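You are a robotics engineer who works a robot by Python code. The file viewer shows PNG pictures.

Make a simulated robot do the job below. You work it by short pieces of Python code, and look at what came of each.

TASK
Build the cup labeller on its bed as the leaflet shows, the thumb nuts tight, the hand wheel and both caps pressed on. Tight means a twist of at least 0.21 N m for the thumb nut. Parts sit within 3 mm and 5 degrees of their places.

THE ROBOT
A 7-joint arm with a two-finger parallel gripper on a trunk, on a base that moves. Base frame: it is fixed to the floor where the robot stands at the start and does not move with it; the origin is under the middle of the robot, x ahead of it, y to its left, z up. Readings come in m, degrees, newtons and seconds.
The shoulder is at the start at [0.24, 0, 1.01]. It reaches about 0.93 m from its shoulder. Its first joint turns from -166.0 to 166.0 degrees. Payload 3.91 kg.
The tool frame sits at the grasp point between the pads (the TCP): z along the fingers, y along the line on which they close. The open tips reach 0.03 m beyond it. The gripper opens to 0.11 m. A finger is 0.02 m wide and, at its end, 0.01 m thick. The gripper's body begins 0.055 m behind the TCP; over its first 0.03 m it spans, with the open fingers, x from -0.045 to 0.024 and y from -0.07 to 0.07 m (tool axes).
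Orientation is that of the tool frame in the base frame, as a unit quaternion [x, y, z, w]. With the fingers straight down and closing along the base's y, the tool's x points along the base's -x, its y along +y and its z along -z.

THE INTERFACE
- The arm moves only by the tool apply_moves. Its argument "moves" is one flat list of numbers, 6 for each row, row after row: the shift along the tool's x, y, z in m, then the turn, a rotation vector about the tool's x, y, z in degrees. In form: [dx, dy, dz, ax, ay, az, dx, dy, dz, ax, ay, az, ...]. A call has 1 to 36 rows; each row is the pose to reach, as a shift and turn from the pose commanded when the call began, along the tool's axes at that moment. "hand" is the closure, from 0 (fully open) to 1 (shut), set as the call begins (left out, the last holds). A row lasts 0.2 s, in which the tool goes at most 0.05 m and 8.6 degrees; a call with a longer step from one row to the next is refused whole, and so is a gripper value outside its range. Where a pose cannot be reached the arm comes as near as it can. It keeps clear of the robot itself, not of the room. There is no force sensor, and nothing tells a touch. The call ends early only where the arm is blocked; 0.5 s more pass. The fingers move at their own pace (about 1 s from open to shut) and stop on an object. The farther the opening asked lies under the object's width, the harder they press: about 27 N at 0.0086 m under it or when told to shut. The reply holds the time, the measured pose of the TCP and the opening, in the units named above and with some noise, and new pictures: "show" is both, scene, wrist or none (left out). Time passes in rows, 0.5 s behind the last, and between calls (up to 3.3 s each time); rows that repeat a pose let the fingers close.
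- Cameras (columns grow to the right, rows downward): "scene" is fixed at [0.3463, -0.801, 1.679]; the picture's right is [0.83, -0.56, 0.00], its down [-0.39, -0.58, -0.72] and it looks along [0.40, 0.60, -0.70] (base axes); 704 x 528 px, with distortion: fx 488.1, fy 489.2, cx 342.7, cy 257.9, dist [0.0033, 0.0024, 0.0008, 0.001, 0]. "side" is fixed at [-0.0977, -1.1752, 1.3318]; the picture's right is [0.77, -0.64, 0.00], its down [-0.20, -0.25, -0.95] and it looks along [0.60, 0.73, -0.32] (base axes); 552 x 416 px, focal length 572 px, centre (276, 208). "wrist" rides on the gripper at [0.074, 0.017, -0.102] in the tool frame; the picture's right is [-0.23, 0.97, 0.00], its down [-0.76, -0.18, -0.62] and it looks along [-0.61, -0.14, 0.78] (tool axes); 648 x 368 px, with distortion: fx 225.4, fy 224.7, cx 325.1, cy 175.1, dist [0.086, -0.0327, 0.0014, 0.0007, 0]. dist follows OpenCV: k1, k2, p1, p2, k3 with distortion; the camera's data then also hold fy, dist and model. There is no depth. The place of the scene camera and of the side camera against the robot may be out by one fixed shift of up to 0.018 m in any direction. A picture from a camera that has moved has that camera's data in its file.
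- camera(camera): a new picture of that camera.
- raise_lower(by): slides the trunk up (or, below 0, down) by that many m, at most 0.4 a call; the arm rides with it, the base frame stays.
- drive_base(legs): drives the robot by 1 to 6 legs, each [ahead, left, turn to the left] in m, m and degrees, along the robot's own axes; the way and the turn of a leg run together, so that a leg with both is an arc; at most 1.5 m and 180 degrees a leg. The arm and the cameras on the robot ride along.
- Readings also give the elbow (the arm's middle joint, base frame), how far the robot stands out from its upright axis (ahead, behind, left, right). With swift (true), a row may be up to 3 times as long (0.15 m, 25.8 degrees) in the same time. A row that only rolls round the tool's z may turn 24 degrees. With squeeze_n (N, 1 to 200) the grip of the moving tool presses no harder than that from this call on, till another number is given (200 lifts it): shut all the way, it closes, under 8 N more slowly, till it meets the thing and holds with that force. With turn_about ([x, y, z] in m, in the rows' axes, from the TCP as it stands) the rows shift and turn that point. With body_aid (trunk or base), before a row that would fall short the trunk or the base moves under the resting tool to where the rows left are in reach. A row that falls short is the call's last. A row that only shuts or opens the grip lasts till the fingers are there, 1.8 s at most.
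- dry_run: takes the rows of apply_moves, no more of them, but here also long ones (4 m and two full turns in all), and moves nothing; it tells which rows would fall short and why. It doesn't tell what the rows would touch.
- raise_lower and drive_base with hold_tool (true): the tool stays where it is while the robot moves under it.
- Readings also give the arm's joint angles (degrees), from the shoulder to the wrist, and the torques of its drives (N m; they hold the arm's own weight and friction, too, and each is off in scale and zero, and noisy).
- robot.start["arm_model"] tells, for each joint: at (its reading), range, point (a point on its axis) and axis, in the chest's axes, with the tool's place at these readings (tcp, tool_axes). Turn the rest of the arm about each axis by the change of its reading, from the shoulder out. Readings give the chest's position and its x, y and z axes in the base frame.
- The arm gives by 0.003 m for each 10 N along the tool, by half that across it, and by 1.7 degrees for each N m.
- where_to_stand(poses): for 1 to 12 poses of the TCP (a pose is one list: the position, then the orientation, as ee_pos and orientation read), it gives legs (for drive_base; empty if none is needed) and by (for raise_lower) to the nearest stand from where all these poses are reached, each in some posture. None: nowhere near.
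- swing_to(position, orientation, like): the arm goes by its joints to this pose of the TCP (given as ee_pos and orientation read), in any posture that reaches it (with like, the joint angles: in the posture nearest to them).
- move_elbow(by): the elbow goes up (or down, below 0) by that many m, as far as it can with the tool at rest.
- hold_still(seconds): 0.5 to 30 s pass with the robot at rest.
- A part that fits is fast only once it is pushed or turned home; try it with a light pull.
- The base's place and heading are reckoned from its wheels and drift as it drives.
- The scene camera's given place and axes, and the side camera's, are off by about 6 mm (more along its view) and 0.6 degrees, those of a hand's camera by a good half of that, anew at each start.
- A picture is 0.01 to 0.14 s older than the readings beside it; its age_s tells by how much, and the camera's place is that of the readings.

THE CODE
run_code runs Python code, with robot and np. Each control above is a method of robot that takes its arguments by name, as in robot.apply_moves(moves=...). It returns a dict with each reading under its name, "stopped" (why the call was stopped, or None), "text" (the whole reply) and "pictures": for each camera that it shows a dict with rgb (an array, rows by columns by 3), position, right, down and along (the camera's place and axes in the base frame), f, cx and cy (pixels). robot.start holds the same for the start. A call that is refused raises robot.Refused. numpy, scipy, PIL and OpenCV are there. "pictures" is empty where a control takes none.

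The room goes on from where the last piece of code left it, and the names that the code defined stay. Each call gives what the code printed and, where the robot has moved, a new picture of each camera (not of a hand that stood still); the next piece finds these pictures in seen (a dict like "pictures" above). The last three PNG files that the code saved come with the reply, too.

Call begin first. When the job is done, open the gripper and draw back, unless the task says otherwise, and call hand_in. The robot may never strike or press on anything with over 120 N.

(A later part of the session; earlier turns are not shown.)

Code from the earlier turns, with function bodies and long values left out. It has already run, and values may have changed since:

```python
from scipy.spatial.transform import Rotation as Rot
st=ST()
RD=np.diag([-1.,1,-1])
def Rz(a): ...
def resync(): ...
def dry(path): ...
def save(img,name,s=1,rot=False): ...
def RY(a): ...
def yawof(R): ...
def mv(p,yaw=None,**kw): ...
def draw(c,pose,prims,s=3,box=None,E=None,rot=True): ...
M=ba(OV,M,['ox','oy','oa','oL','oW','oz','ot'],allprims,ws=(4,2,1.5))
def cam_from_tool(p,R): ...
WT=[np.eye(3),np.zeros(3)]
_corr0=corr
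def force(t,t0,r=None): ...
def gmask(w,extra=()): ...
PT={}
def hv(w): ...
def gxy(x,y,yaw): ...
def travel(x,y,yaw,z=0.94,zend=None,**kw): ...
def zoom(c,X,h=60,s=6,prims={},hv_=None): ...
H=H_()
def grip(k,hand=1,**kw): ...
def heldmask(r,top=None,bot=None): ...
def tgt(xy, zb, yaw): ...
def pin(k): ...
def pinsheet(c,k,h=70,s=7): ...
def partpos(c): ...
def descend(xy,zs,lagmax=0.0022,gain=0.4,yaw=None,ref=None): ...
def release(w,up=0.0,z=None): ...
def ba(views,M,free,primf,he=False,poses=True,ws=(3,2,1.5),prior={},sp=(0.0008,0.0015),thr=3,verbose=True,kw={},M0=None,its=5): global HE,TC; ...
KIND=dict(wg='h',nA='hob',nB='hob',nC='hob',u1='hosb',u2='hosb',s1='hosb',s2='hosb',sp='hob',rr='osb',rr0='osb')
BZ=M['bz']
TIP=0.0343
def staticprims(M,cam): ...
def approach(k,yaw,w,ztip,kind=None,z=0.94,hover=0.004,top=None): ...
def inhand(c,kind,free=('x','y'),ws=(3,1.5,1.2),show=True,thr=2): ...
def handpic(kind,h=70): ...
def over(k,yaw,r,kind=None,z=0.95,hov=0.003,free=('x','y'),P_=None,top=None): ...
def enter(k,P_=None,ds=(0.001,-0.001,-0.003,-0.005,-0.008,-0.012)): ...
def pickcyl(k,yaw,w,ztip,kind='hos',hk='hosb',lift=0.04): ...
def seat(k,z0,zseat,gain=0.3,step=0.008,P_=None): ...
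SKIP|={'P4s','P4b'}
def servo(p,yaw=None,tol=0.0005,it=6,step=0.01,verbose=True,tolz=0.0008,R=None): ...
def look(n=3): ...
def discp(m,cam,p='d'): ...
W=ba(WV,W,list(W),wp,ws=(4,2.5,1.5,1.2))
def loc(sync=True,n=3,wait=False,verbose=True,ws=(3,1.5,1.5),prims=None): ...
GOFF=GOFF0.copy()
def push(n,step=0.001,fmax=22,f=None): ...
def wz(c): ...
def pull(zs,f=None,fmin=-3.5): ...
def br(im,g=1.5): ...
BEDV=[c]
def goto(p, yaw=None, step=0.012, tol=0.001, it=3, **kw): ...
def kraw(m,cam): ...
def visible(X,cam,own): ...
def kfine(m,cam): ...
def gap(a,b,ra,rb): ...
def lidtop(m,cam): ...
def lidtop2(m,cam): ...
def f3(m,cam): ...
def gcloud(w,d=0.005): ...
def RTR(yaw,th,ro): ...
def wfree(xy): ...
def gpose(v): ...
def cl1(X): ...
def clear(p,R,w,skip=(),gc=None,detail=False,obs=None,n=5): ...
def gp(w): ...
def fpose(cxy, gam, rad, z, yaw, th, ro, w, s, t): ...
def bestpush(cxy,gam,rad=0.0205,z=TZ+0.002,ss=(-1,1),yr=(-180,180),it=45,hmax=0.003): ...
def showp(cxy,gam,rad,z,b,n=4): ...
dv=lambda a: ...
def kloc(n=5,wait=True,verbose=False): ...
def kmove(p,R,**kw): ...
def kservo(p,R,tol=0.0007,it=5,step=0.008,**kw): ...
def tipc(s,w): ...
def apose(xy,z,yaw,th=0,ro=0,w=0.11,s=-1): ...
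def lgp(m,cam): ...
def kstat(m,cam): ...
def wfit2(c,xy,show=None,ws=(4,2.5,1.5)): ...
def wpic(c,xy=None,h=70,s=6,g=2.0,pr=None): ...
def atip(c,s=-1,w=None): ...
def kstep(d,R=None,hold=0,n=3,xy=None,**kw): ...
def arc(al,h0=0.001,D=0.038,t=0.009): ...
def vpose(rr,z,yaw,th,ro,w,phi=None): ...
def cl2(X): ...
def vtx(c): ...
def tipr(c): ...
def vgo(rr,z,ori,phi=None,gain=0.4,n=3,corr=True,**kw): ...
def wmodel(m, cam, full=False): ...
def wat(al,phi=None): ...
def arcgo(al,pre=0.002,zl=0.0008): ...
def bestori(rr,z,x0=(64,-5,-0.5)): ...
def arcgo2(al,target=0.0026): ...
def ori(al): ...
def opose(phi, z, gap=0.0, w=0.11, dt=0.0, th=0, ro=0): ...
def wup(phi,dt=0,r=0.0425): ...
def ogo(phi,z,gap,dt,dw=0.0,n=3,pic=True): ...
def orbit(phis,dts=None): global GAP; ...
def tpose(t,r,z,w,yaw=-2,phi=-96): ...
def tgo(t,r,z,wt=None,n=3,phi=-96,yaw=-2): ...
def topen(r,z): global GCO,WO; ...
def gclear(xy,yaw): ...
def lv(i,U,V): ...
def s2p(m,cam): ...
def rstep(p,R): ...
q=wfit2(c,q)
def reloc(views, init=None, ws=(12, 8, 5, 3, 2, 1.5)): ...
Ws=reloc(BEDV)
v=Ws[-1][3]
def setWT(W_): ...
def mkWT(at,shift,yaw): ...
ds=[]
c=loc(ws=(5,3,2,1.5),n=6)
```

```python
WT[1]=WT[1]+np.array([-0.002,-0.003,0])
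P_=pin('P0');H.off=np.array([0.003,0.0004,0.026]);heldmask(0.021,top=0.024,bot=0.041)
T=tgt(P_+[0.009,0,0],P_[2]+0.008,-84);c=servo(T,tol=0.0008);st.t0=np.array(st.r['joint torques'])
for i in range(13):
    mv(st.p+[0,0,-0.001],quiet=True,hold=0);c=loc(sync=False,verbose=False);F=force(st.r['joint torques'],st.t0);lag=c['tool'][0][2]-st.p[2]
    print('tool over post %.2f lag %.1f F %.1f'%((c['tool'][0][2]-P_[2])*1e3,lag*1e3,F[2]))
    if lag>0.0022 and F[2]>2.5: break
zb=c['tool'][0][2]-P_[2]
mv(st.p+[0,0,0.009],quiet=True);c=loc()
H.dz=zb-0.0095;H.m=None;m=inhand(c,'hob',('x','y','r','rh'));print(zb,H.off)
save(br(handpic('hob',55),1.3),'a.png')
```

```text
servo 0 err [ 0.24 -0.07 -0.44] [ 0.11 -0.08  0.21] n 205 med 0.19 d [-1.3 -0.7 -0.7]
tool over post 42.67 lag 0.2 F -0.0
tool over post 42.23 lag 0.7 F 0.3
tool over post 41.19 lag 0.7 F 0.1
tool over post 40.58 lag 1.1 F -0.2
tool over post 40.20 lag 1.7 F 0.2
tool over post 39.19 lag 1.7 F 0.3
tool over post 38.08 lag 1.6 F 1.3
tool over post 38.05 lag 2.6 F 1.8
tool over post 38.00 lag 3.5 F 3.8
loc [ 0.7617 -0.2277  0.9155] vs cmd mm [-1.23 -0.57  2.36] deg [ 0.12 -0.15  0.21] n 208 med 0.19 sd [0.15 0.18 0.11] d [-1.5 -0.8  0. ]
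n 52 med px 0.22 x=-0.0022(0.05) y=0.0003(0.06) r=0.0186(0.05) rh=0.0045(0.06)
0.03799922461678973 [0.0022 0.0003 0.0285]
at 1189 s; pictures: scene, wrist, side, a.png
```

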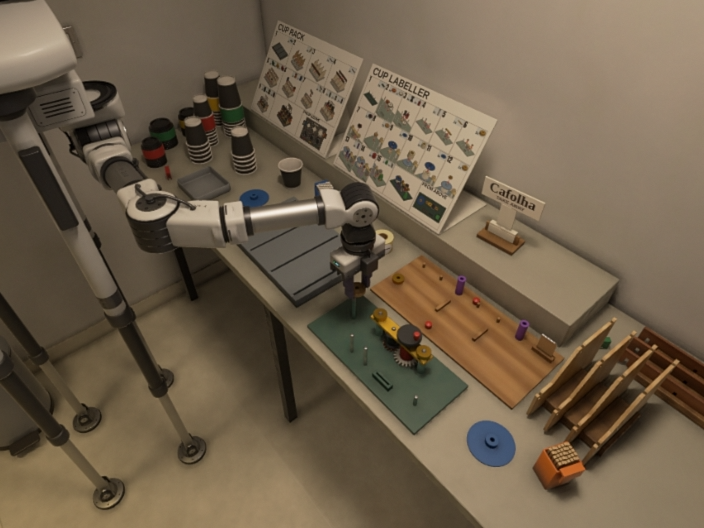

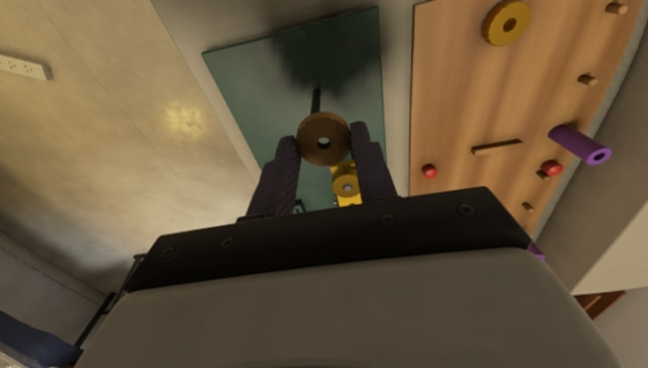

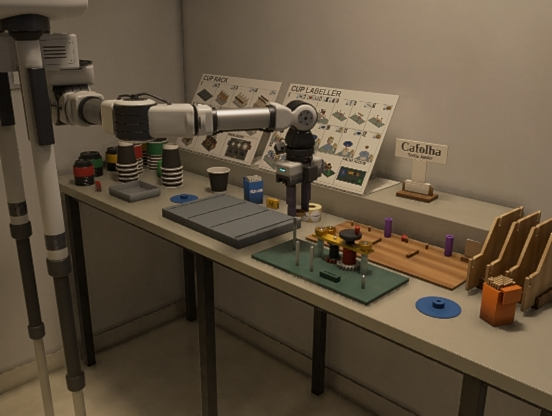

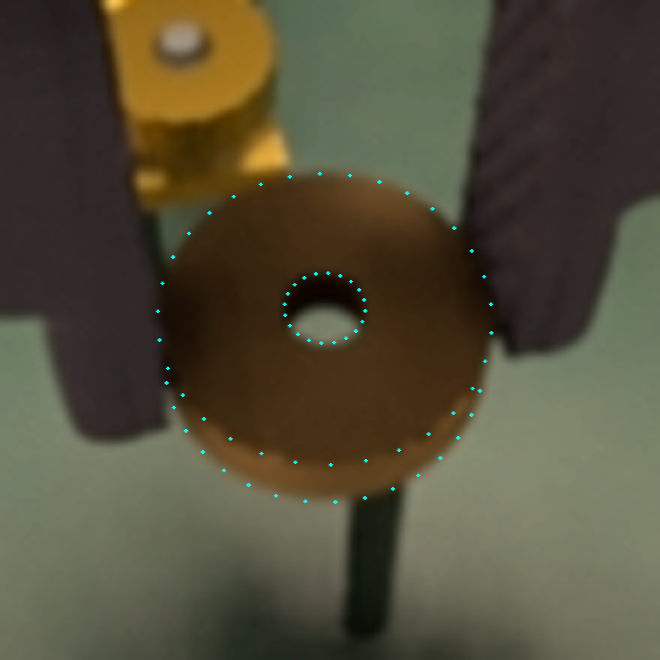

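```python
heldmask(0.0195);c=servo(tgt(P_,P_[2]+0.003,-84))
ok=enter('P0')
if ok: ok=seat('P0',P_[2]-0.018,BZ)
save(pinsheet(st.c,'P0'),'a.png')
```

```text
servo 5 err [-0.49 -0.33 -2.07] [ 0.04 -0.08  0.12] n 233 med 0.18 d [-0.2 -1.2 -0.1]
cmd 83.9 is 82.7 lag -1.3 xy [-0.14  0.12] F [ 0.5 -1.4  0.8] n 232
cmd 81.9 is 81.1 lag -0.9 xy [ 0.71 -0.03] F [-0.7  0.5  1. ] n 231
cmd 79.9 is 79.3 lag -0.6 xy [0.29 0.59] F [ 0.4 -0.5  1. ] n 232
cmd 77.9 is 77.2 lag -0.8 xy [ 0.23 -0.57] F [-0.3  0.6  0.6] n 232
cmd 74.9 is 74.8 lag -0.2 xy [ 0.42 -0.63] F [ 0.  -0.   1.6] n 231
cmd 70.9 is 71.6 lag 0.7 xy [-0.02  0.95] F [ 2.5 -3.3  1.5] n 230
cmd 64.9 is 65.8 lag 0.9 xy [-0.03  0.89] F [-2.   1.7  1.4] n 222
cmd 56.9 is 57.1 lag 0.1 xy [-0.07 -0.14] F [ 0.2  3.5 -0.5] n 197
cmd 48.9 is 48.5 lag -0.5 xy [-0.19  0.11] F [1.7 2.8 0.7] n 179
cmd 40.9 is 40.0 lag -0.9 xy [ 0.03 -0.09] F [-1.1  5.4  0.8] n 158
cmd 32.9 is 32.2 lag -0.8 xy [-0.07 -0.14] F [0.9 2.9 0.5] n 157
cmd 24.9 is 23.3 lag -1.6 xy [-0.2   0.24] F [ 0.5  1.  -0. ] n 155
cmd 16.9 is 15.6 lag -1.4 xy [-0.3   0.12] F [-0.1  0.9 -0.5] n 151
cmd 8.9 is 7.9 lag -1.0 xy [-0.33  0.7 ] F [-1.4  1.7  0.1] n 137
cmd 3.0 is 2.4 lag -0.6 xy [-0.29 -0.07] F [2.  0.7 0.4] n 128
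cmd 1.0 is 0.7 lag -0.3 xy [-0.32  0.05] F [2.  1.5 0.9] n 130
cmd -0.3 is 0.2 lag 0.5 xy [-0.27 -0.09] F [-0.6  4.2  3.8] n 129
at 1205 s; pictures: scene, wrist, side, a.png
```

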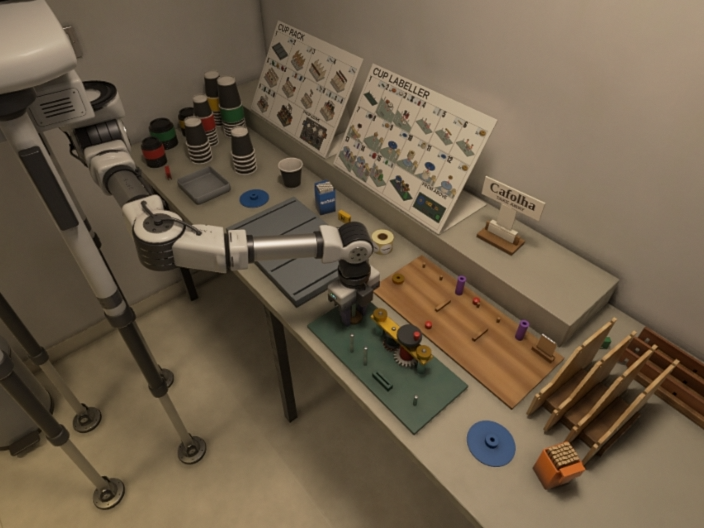

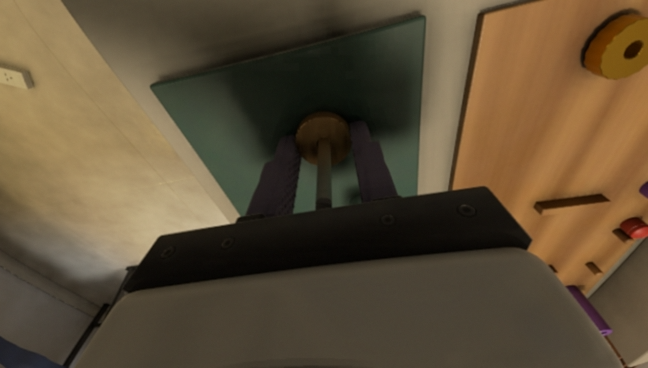

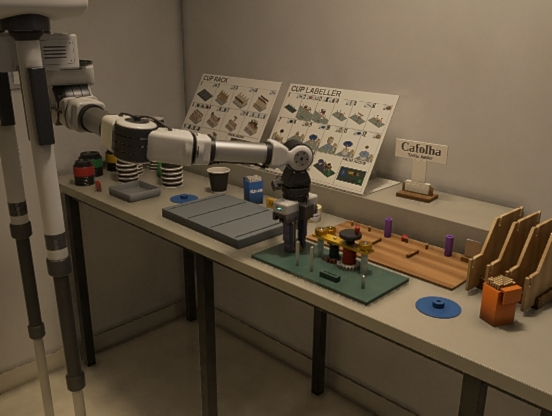

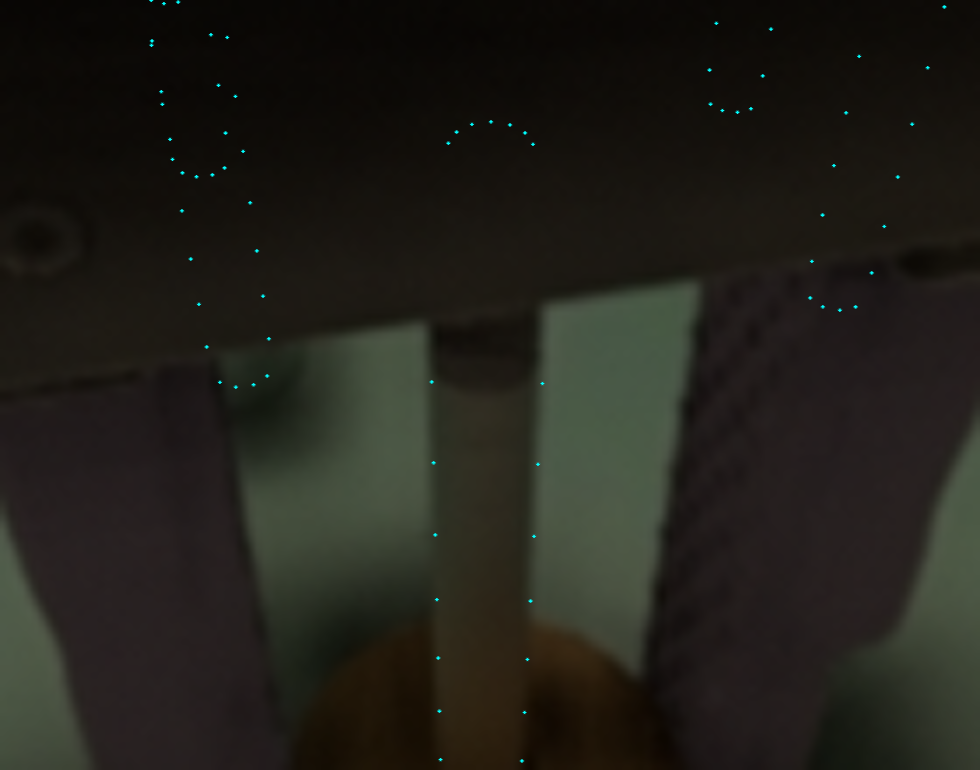

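```python
import inspect
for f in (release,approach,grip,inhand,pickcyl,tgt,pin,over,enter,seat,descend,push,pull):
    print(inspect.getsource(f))
release(0.05,z=0.95); SKIP.add('P0b')
st()
```

```text
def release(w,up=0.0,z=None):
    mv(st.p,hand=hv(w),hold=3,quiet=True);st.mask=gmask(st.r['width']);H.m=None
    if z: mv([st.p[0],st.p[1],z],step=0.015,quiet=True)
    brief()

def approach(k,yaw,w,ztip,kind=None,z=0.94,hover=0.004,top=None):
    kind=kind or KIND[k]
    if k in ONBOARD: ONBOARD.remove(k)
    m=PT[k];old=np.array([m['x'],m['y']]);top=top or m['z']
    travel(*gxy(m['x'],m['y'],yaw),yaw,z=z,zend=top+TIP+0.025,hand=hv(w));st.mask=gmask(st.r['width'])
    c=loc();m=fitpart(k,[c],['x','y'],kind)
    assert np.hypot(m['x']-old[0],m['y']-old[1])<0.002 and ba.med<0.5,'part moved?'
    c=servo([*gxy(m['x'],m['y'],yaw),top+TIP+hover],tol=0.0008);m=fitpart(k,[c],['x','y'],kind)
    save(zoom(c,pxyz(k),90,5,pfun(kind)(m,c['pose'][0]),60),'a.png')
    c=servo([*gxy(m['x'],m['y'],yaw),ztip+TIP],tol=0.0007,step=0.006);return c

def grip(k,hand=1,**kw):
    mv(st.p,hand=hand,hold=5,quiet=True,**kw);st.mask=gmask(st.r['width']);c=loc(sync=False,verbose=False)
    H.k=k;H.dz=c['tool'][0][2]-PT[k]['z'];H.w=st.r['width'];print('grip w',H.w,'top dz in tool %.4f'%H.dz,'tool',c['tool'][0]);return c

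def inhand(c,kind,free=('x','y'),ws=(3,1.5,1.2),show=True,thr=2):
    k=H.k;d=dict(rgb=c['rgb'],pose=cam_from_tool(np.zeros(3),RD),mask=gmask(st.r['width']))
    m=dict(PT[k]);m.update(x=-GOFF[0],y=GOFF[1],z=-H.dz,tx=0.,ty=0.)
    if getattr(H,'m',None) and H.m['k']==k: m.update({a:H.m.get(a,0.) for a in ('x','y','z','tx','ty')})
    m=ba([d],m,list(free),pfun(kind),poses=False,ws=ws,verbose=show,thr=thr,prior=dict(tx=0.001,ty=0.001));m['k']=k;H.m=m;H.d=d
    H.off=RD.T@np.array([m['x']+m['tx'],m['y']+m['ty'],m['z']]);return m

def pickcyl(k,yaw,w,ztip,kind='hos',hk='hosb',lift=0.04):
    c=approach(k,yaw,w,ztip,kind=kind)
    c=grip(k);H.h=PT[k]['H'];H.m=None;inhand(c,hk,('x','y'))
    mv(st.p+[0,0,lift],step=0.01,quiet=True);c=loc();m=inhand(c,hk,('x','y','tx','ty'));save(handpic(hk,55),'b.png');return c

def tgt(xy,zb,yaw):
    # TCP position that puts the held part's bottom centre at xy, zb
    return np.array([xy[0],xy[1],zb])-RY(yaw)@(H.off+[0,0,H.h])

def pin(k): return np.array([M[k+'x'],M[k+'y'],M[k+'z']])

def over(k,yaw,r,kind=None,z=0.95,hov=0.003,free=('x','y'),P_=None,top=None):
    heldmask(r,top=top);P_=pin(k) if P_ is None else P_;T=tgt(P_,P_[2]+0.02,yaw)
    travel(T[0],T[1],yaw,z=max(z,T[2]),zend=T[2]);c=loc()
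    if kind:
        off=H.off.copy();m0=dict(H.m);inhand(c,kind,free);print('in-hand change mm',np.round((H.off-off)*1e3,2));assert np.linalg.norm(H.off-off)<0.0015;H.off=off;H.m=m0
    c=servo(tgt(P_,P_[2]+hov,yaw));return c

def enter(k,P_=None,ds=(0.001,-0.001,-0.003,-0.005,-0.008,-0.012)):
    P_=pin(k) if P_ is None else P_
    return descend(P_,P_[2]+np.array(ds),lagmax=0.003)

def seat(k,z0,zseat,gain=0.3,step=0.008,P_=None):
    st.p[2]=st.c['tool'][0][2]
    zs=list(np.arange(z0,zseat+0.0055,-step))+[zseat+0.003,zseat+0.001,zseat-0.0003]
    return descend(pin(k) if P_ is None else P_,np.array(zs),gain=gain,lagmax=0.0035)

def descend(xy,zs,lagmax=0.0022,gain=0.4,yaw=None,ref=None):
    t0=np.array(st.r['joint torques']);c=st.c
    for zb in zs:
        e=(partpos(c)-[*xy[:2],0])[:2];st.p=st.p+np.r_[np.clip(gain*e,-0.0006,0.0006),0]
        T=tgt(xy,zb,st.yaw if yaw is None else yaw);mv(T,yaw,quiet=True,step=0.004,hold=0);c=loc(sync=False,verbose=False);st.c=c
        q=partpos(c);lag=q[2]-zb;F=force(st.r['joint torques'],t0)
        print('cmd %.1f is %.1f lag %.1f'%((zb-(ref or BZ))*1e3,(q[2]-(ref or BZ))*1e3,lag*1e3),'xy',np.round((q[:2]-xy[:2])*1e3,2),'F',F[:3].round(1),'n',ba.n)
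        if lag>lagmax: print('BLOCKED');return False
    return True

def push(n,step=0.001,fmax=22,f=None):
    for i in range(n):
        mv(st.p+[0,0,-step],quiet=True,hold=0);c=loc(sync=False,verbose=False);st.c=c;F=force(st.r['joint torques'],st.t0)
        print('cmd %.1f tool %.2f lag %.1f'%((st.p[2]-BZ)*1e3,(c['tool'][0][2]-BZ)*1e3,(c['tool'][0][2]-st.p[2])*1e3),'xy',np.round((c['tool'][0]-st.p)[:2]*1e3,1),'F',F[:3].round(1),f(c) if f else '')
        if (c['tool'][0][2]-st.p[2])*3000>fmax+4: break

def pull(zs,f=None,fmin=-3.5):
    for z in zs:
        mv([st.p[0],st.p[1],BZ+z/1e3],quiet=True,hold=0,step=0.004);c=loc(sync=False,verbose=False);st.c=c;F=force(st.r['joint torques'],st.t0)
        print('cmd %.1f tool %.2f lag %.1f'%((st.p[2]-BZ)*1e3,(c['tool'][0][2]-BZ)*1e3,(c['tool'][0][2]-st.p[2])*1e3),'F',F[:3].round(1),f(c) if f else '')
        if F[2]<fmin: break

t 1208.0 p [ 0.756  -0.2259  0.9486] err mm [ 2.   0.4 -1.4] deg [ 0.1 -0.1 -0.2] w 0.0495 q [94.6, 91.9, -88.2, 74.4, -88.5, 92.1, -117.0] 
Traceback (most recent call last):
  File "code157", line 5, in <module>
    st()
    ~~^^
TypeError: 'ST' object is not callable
at 1208 s; pictures: scene, wrist, side
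```

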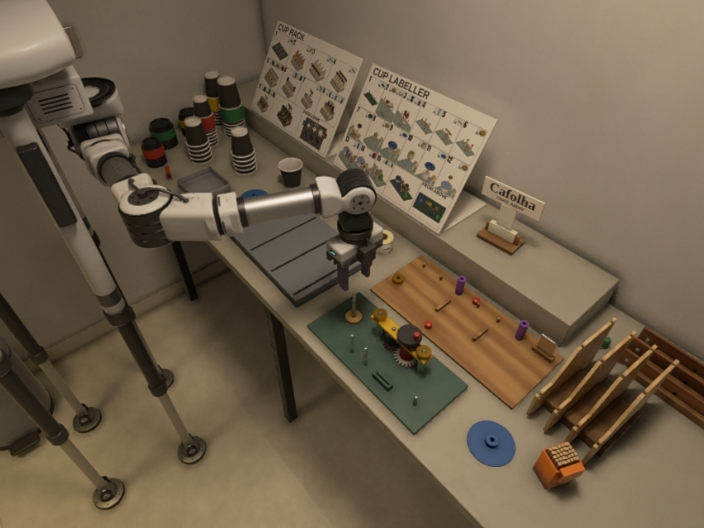

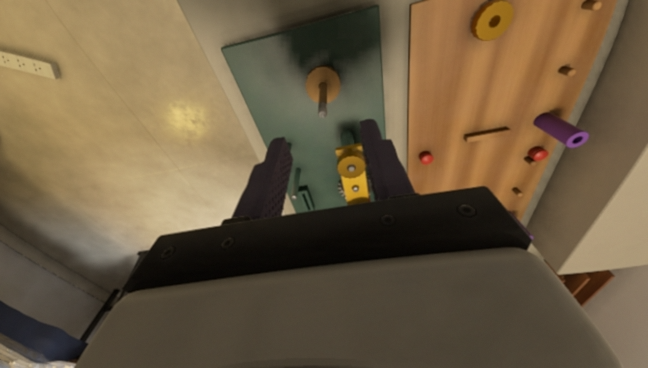

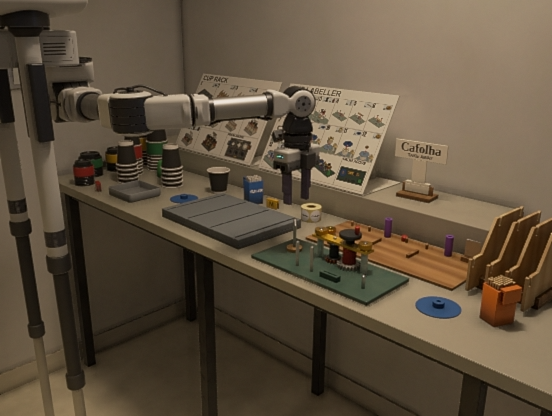

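```python
WT_B=[WT[0].copy(),WT[1].copy()]
D2=dict(W);q=WT[0]@np.array([0.7753,0.3242,0.7898])+WT[1];D2['dx'],D2['dy']=q[:2];print(q)
dry([([0.77,0.05,0.95],RY(-60)),([q[0],q[1],0.95],RY(-40)),([q[0],q[1],0.815],RY(-40))])
travel(*gxy(q[0],q[1],-40),-40,z=0.95,zend=0.87,hand=hv(0.05));st.mask=gmask(st.r['width'])
c=look();D2=ba([c],D2,['dx','dy'],discp,poses=False,ws=(10,6,3,1.5));save(draw(c,c['pose'],discp(D2,c['pose'][0]),2),'a.png')
```

```text
[0.7787 0.3288 0.7903]
every row is in reach
t 1212.9 p [0.782  0.3285 0.8686] err mm [ 2.3  1.  -1.4] deg [ 0.1 -0.1 -0.5] w 0.0495 q [60.1, 89.0, -98.5, 132.3, -96.5, 84.4, -67.9] 
n 73 med px 0.43 dx=0.7772(0.06) dy=0.3327(0.07)
at 1213 s; pictures: scene, wrist, side, a.png
```

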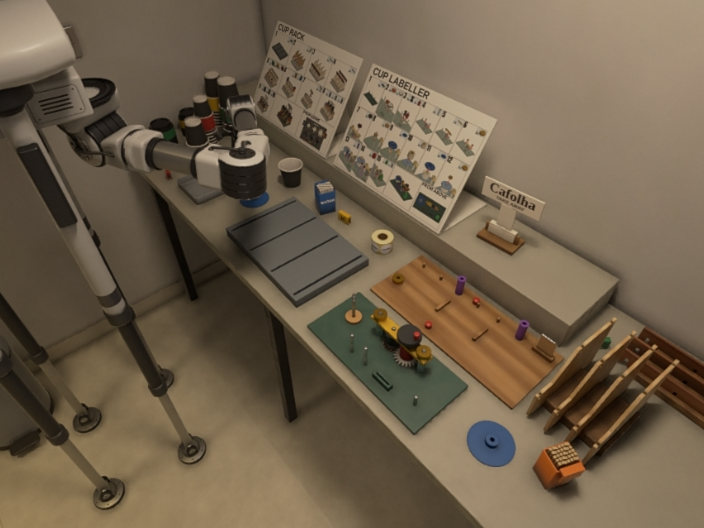

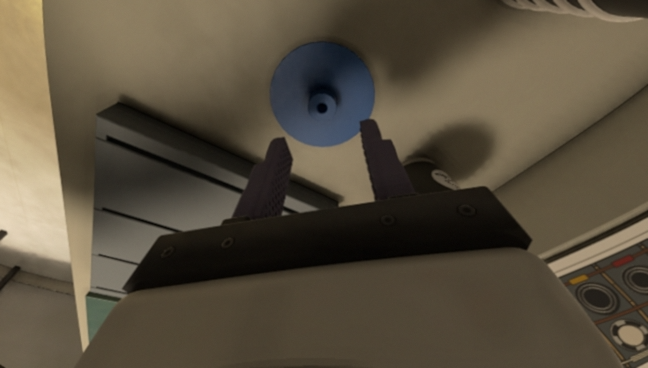

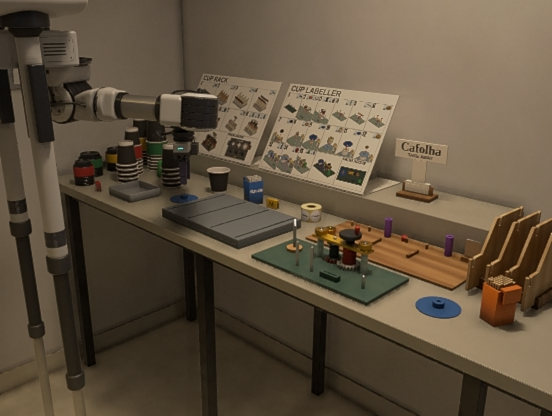

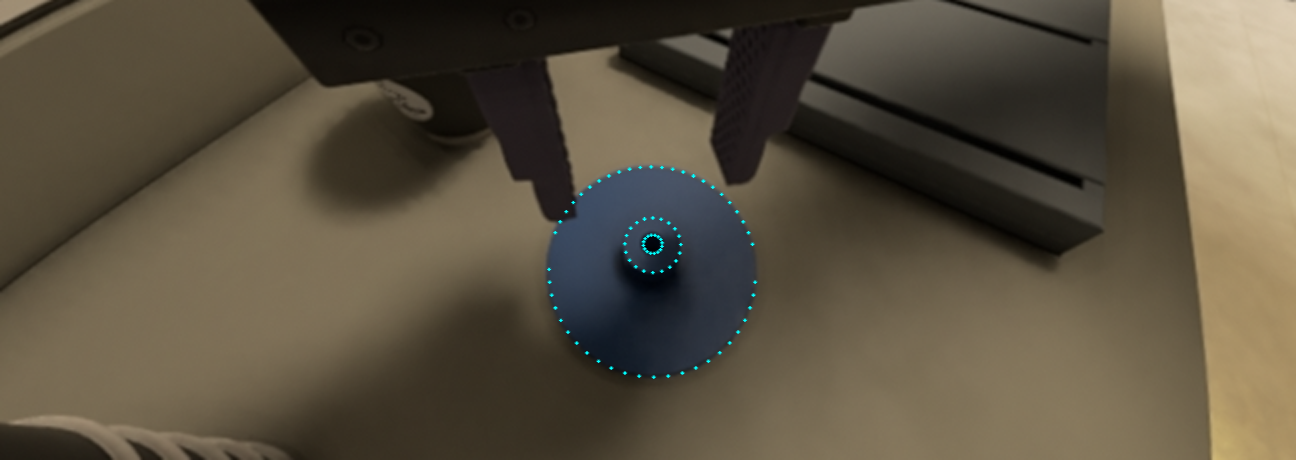

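```python
def fitdisc(c,D,ws=(4,2,1.5)):
    return ba([c],D,['dx','dy','dz'],discp,poses=False,ws=ws,thr=2)
D2=fitdisc(c,D2)
c=goto([*gxy(D2['dx'],D2['dy'],-40),D2['dz']+TIP+0.008]);D2=fitdisc(c,D2);print(c['tool'][0]-[D2['dx'],D2['dy'],D2['dz']+TIP], np.degrees(Rot.from_matrix(c['tool'][1]@RY(-40).T).as_rotvec()))
save(draw(c,c['pose'],discp(D2,c['pose'][0]),2),'a.png')
```

```text
n 75 med px 0.21 dx=0.7771(0.06) dy=0.3336(0.08) dz=0.7919(0.20)
goto [0.7787 0.3326 0.8338] err [ 0.6  0.4 -0.4]
n 66 med px 0.24 dx=0.7782(0.06) dy=0.3327(0.07) dz=0.7903(0.17)
[ 0.0005 -0.0001  0.0093] [-0.0998 -0.0517 -0.5962]
at 1216 s; pictures: scene, wrist, side, a.png
```

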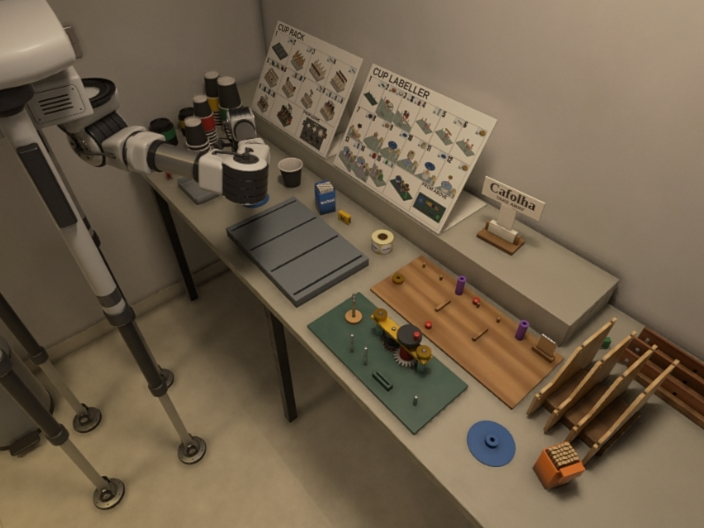

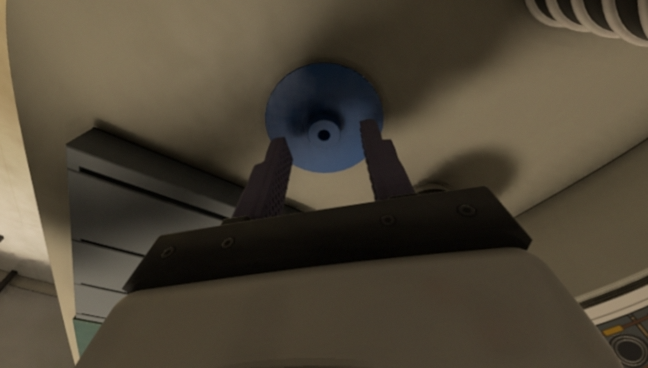

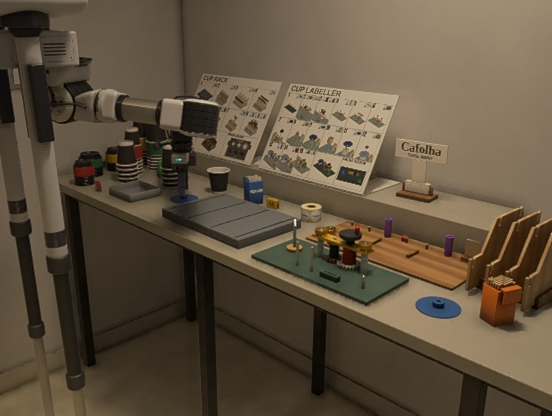

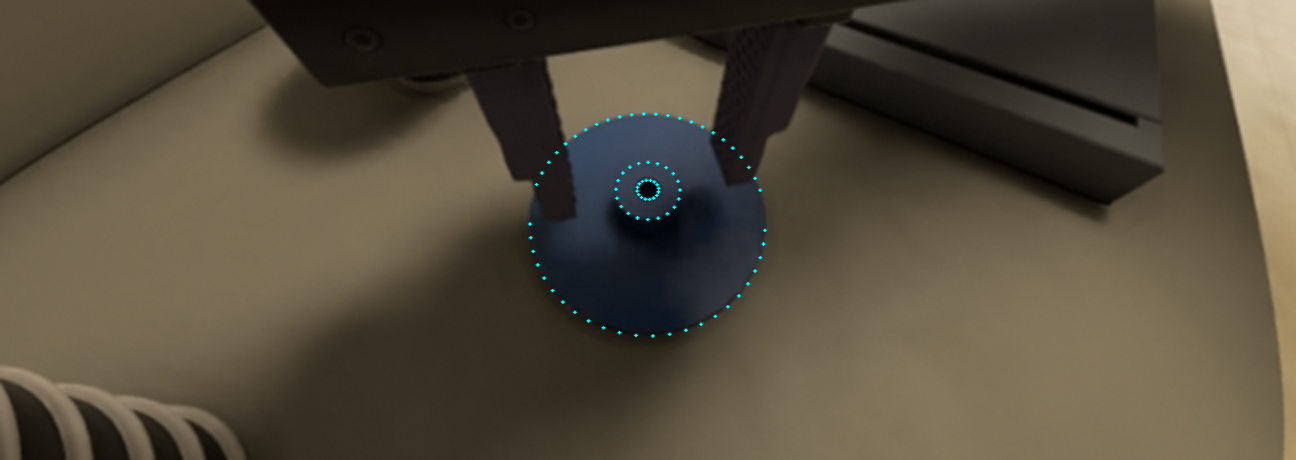

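```python
t0=np.array(st.r['joint torques'])
c=goto([*gxy(D2['dx'],D2['dy'],-40),D2['dz']+TIP-0.009],step=0.006,tol=0.0007);D2=fitdisc(c,D2)
print(c['tool'][0]-[*gxy(D2['dx'],D2['dy'],-40),D2['dz']+TIP],force(st.r['joint torques'],t0)[:3])
mv(st.p,hand=1,hold=5,quiet=True);st.mask=gmask(st.r['width']);c=look();D2=fitdisc(c,D2);print('w',st.r['width'],c['tool'][0],D2['dz'])
H.k='d2';H.dz=c['tool'][0][2]-D2['dz'];H.h=0.015;print('top in tool',H.dz)
def disch(m,cam):
    x,y,z=m['x'],m['y'],m['z'];tx,ty=m.get('tx',0),m.get('ty',0)
    o=discp(dict(W,dx=x,dy=y,dz=z),cam)
    def T(a):
        X=a[0].copy();d=X-[x,y,z];s=-d[:,2]/0.015
        X[:,0]+=s*tx;X[:,1]+=s*ty;X[:,2]+=(d[:,0]*tx+d[:,1]*ty)/0.015
        return X,a[1]
    return {k:T(v) for k,v in o.items()}
def dischand(c,free=('x','y','z'),ws=(3,1.5,1.2),m=None):
    d=dict(rgb=c['rgb'],pose=cam_from_tool(np.zeros(3),RD),mask=gmask(st.r['width']))
    m=m or dict(x=-GOFF[0],y=GOFF[1],z=-H.dz,tx=0.,ty=0.)
    m=ba([d],m,list(free),disch,poses=False,ws=ws,thr=2,prior=dict(tx=0.001,ty=0.001));H.m=m;H.d=d
    H.off=RD.T@np.array([m['x']+m['tx'],m['y']+m['ty'],m['z']]);return m
m=dischand(c)
mv(st.p+[0,0,0.04],step=0.008,quiet=True);c=look();m=dischand(c,m=m);m2=dischand(c,('x','y','z','tx','ty'),m=m)
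save(zoom(H.d,[m['x'],m['y'],m['z']-0.01],90,5,disch(m2,H.d['pose'][0]),75),'a.png');print(H.off)
```

```text
goto [0.7787 0.332  0.8153] err [-0.5  0.7 -0.3]
n 69 med px 0.29 dx=0.7766(0.06) dy=0.3338(0.07) dz=0.7908(0.14)
[ 0.0011 -0.0005 -0.0099] [ 1.2121  0.0064 -1.2892]
n 61 med px 0.26 dx=0.7768(0.06) dy=0.3340(0.06) dz=0.7908(0.14)
w 0.0228 [0.7788 0.332  0.8153] 0.7908372040434668
top in tool 0.024426331338402774
n 62 med px 0.24 x=-0.0029(0.07) y=0.0001(0.06) z=-0.0245(0.14)
n 62 med px 0.28 x=-0.0029(0.07) y=0.0002(0.06) z=-0.0244(0.15)
n 62 med px 0.31 x=-0.0030(0.07) y=0.0001(0.08) z=-0.0241(0.16) tx=-0.0001(0.05) ty=0.0001(0.07)
[0.0031 0.0001 0.0241]
at 1222 s; pictures: scene, wrist, side, a.png
```

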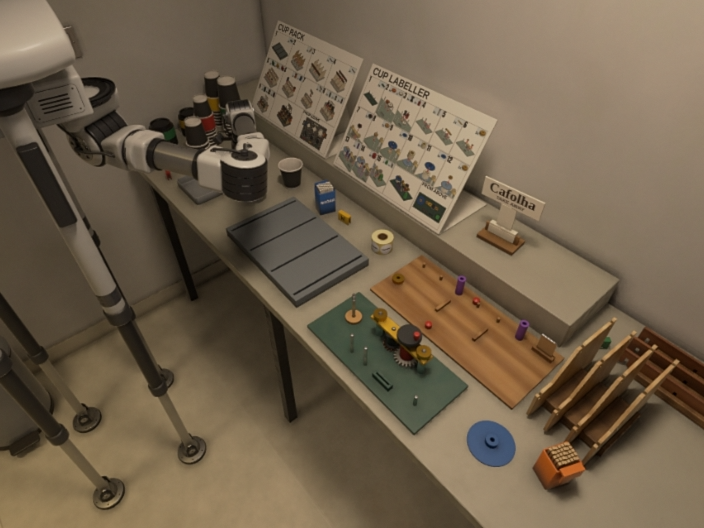

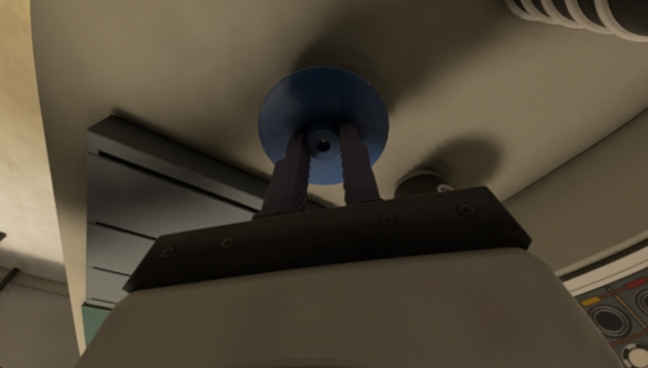

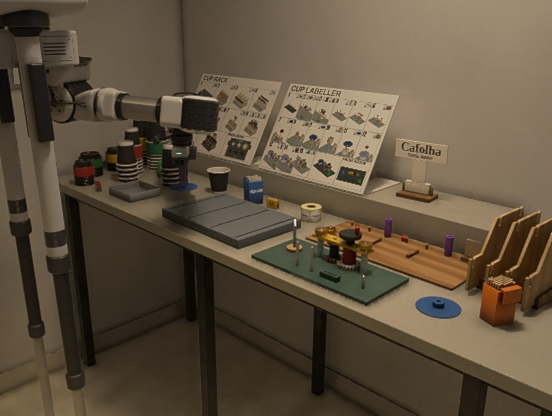

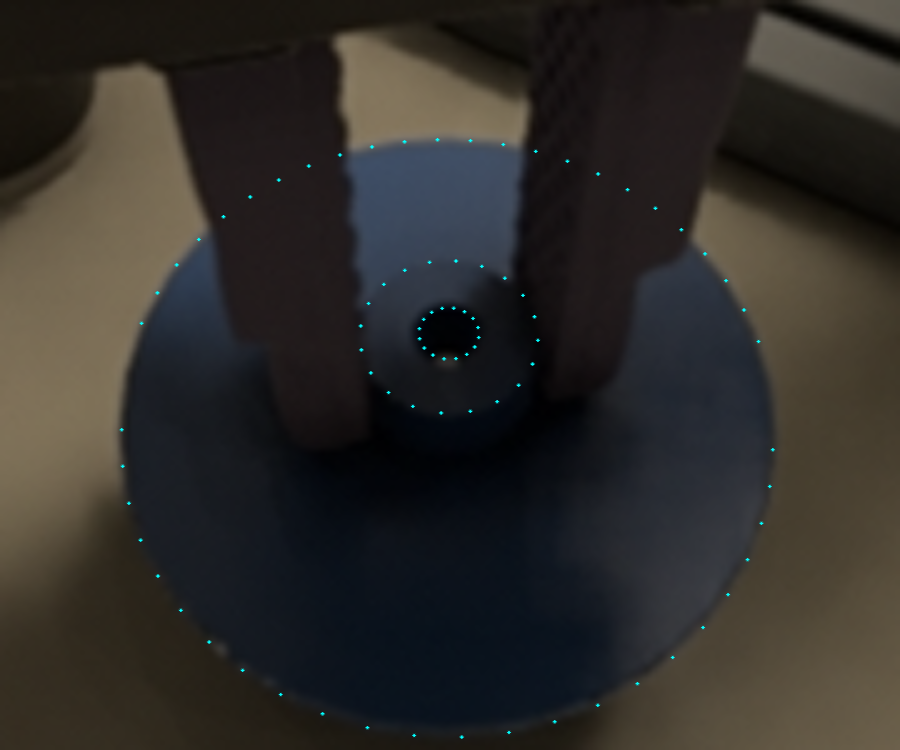

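```python
H.off=np.array([0.0030,0.0001,0.0243]);heldmask(0.0455,top=H.off[2]+0.009)
P_=pin('P0');T=tgt(P_,P_[2]+0.025,-84)
travel(T[0],T[1],-84,z=0.96,zend=T[2],step=0.03);c=loc(ws=(5,3,1.5,1.5));off=H.off.copy();dischand(c,m=m);print(H.off-off);H.off=off
c=servo(tgt(P_,P_[2]+0.003,-84));print((partpos(c)-P_)*1e3)
save(draw(c,c['pose'],staticprims(M,c['pose'][0]),2),'a.png')
```

```text
t 1228.2 p [ 0.7538 -0.2244  0.9359] err mm [-0.5  2.7  1.9] deg [-0.   0.2 -0.1] w 0.0228 q [94.9, 91.7, -89.5, 74.8, -88.6, 91.1, -116.8] 
loc [ 0.7534 -0.2258  0.9362] vs cmd mm [-0.79  1.36  2.2 ] deg [0.14 0.17 0.06] n 199 med 0.18 sd [0.19 0.22 0.15] d [-1.2 -1.7 -0.2]
n 57 med px 0.43 x=-0.0026(0.08) y=0.0002(0.06) z=-0.0246(0.16)
[-0.0004  0.0001  0.0003]
servo 2 err [ 0.18  0.12 -0.42] [0.18 0.15 0.03] n 225 med 0.18 d [-0.7 -1.5  0.1]
[0.073  0.2443 2.5868]
at 1231 s; pictures: scene, wrist, side, a.png
```

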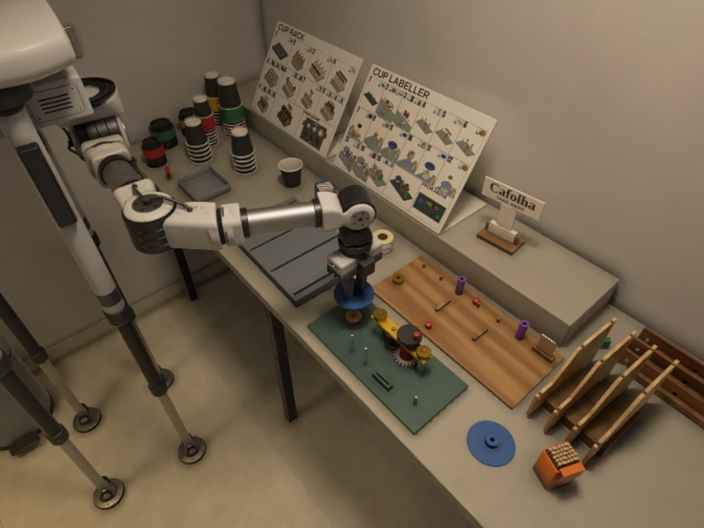

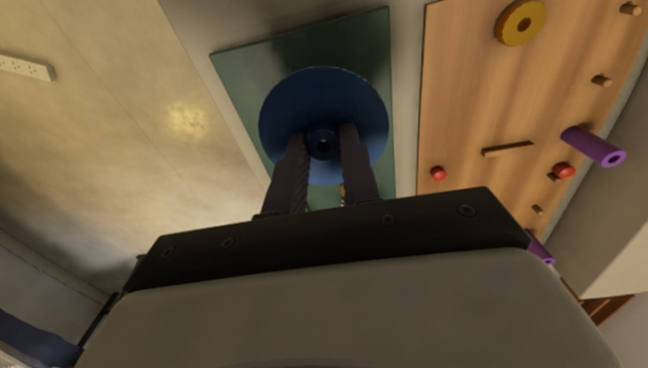

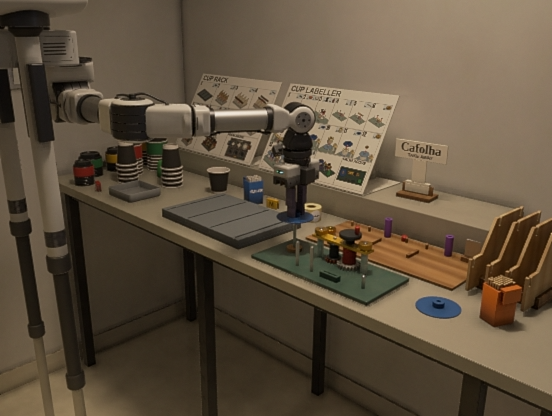

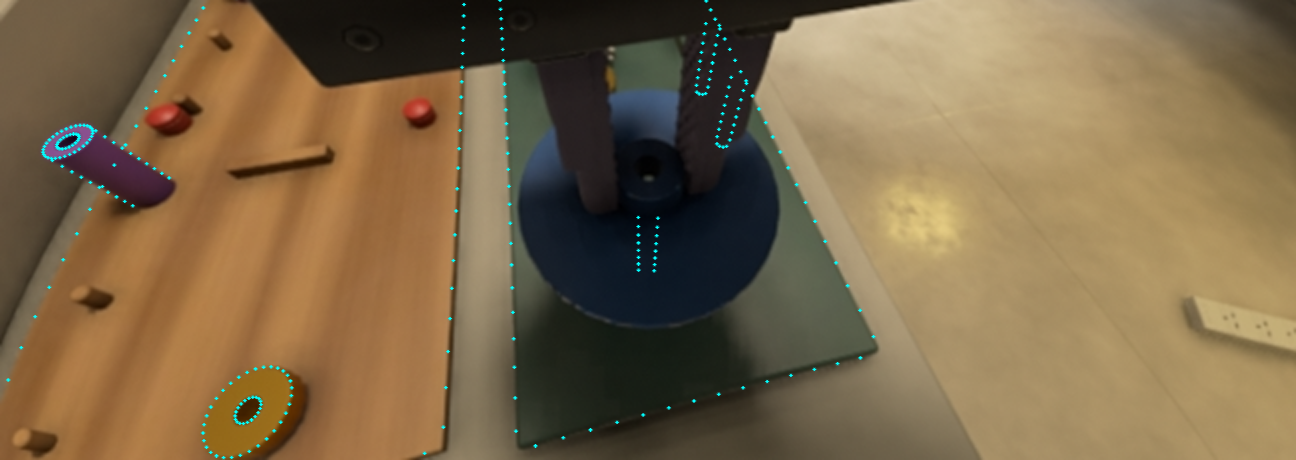

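```python
H.off=np.array([0.0028,0.0001,0.0244])
ok=enter('P0');print(ok)
c=st.c;save(zoom(c,partpos(c)+[0,0,0.01],70,6,{},55),'a.png')
```

```text
cmd 83.9 is 84.0 lag 0.1 xy [ 0.17 -0.59] F [-0.2  0.   0.2] n 222
cmd 81.9 is 81.5 lag -0.4 xy [-0.55 -0.19] F [-0.6  1.1 -0. ] n 229
cmd 79.9 is 79.7 lag -0.2 xy [-0.52 -0.07] F [-0.7  0.6  0.1] n 231
cmd 77.9 is 78.6 lag 0.6 xy [-0.51 -0.11] F [-0.6  0.7  0.4] n 229
cmd 74.9 is 75.7 lag 0.7 xy [0.16 0.88] F [-0.9  1.2  0.3] n 226
cmd 70.9 is 72.1 lag 1.2 xy [-0.45 -0.26] F [-0.1  2.2  0.8] n 230
True
at 1234 s; pictures: scene, wrist, side, a.png
```

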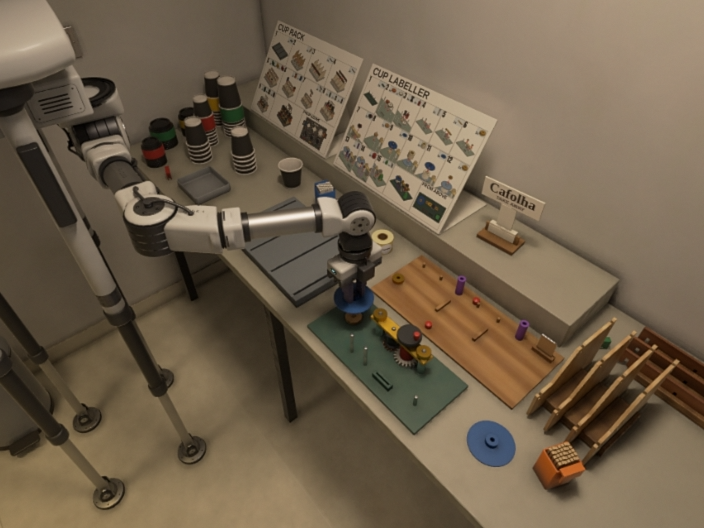

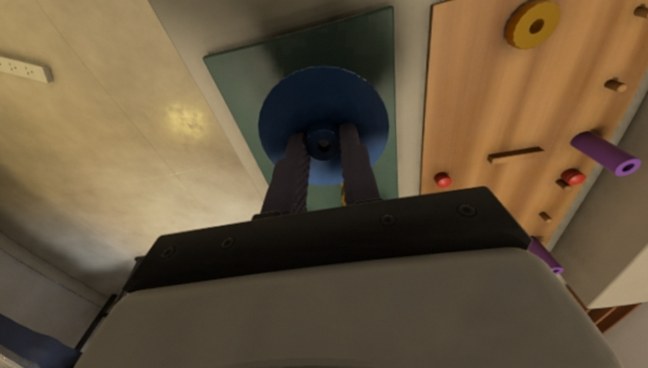

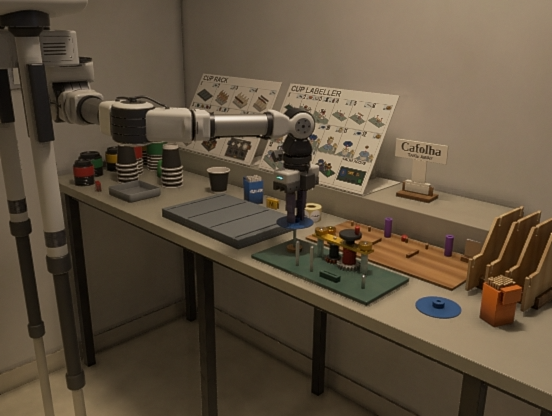

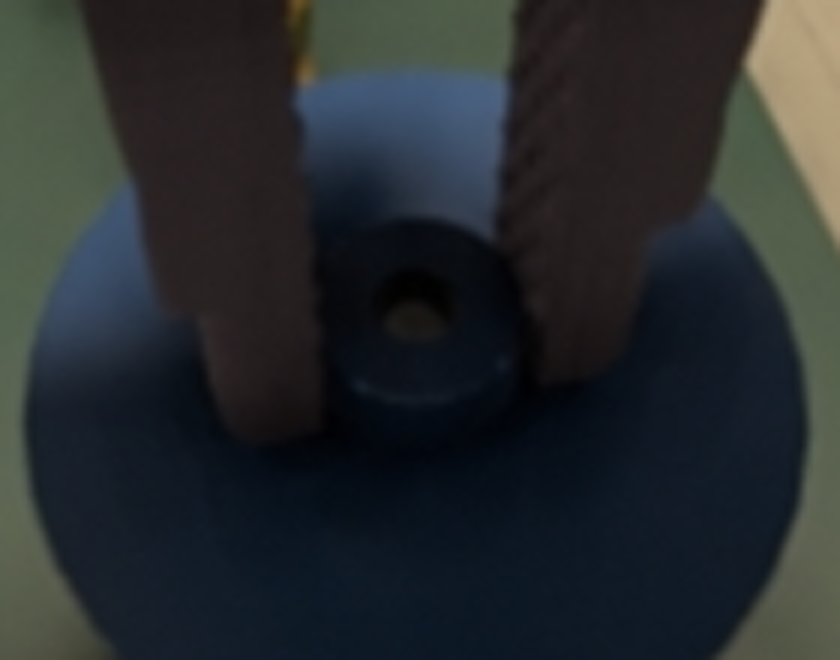

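```python
ok=seat('P0',BZ+0.066,BZ+0.0095);print(ok)
c=st.c;dischand(c,('x','y','z','tx','ty'),m=m);save(zoom(c,partpos(c)+[0,0,0.01],90,5,{},75),'a.png')
```

```text
cmd 66.0 is 65.7 lag -0.3 xy [-0.32  0.01] F [ 2.7 -1.6  1.8] n 220
cmd 58.0 is 65.5 lag 7.5 xy [-0.59 -0.23] F [-1.1 -0.5 15.8] n 223
BLOCKED
False
n 57 med px 0.23 x=-0.0028(0.07) y=0.0004(0.08) z=-0.0249(0.16) tx=0.0002(0.05) ty=-0.0001(0.06)
at 1236 s; pictures: scene, wrist, side, a.png
```

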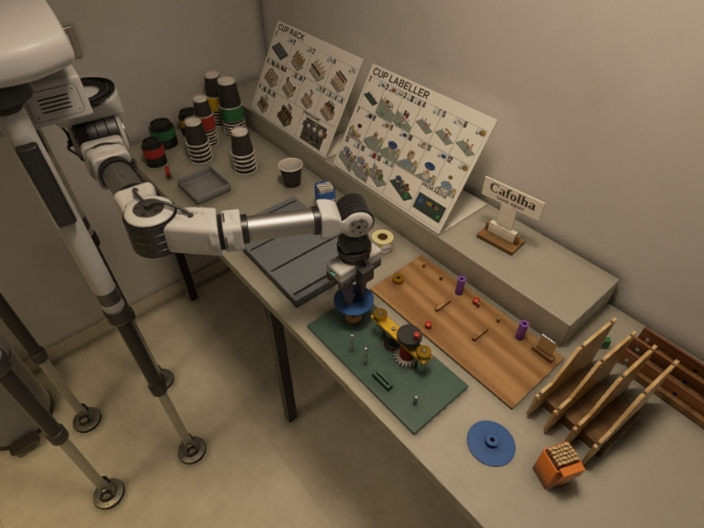

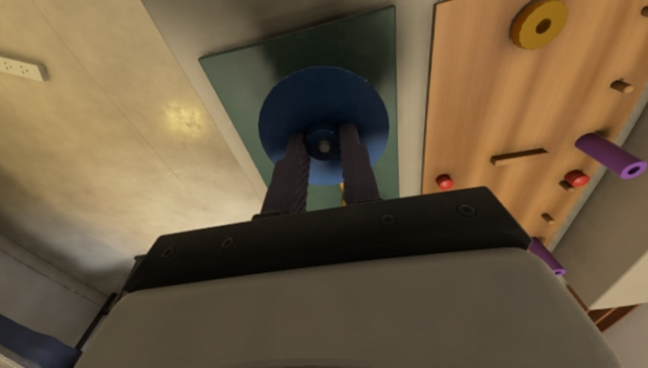

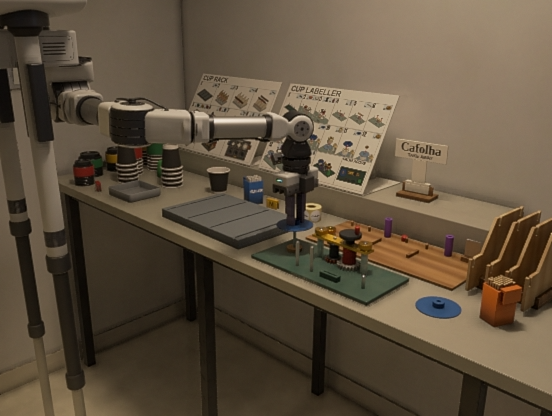

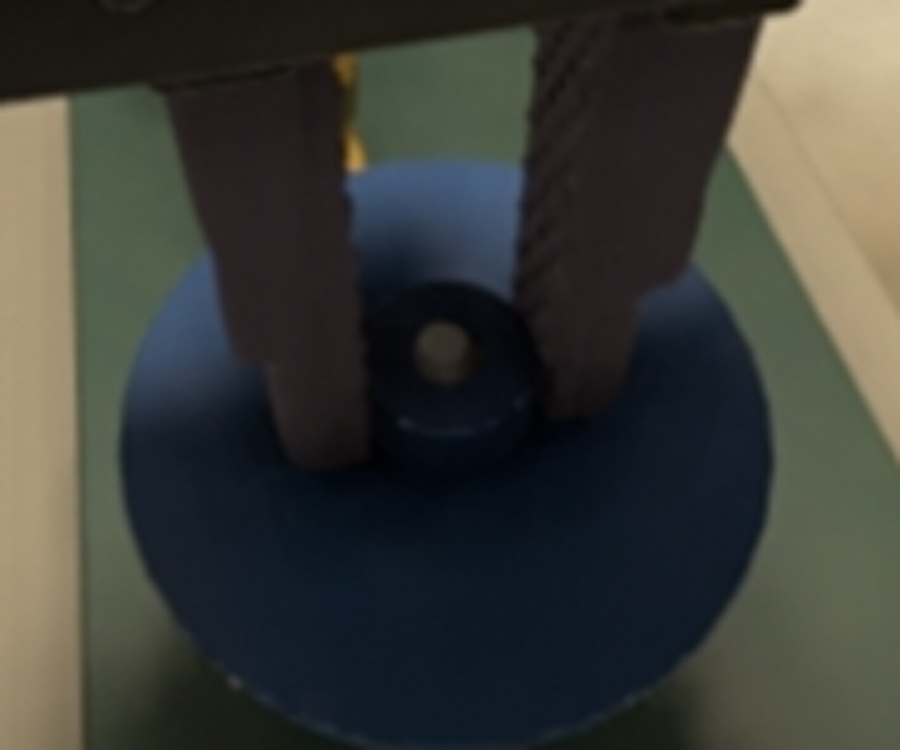

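```python
H.off=np.array([0.0028,0.0003,0.0247])
mv(tgt(P_,BZ+0.068,-84),quiet=True,step=0.004);c=loc(sync=False);print((partpos(c)-P_)*1e3)
c=servo(tgt(P_,BZ+0.068,-84),tol=0.0003);print((partpos(c)-[*P_[:2],BZ])*1e3)
ok=descend(P_,BZ+np.array([0.066,0.0645,0.063,0.0615]),lagmax=0.0025,gain=0.5)
```

```text
loc [ 0.7543 -0.2261  0.8919] vs cmd mm [ 0.26  0.79 -2.53] deg [-0.23  0.32 -0.03] n 220 med 0.20 sd [0.14 0.14 0.1 ] d [-0.9 -1.4 -0.8]
[  0.035    0.6345 -17.4666]
servo 5 err [-0.26 -0.25 -0.15] [ 0.09 -0.1   0.03] n 227 med 0.18 d [-1.1 -0.7 -1.5]
[-0.1919 -0.1829 67.8577]
cmd 66.0 is 66.5 lag 0.5 xy [0.69 0.6 ] F [1.2 0.4 1. ] n 225
cmd 64.5 is 64.1 lag -0.4 xy [0.2 0.2] F [ 0.8 -1.   0.8] n 220
cmd 63.0 is 62.7 lag -0.3 xy [0.21 0.17] F [ 0.7 -0.6  1. ] n 217
cmd 61.5 is 60.9 lag -0.6 xy [-0.06 -0.25] F [ 1.7 -1.2  0.2] n 211
at 1242 s; pictures: scene, wrist, side
```

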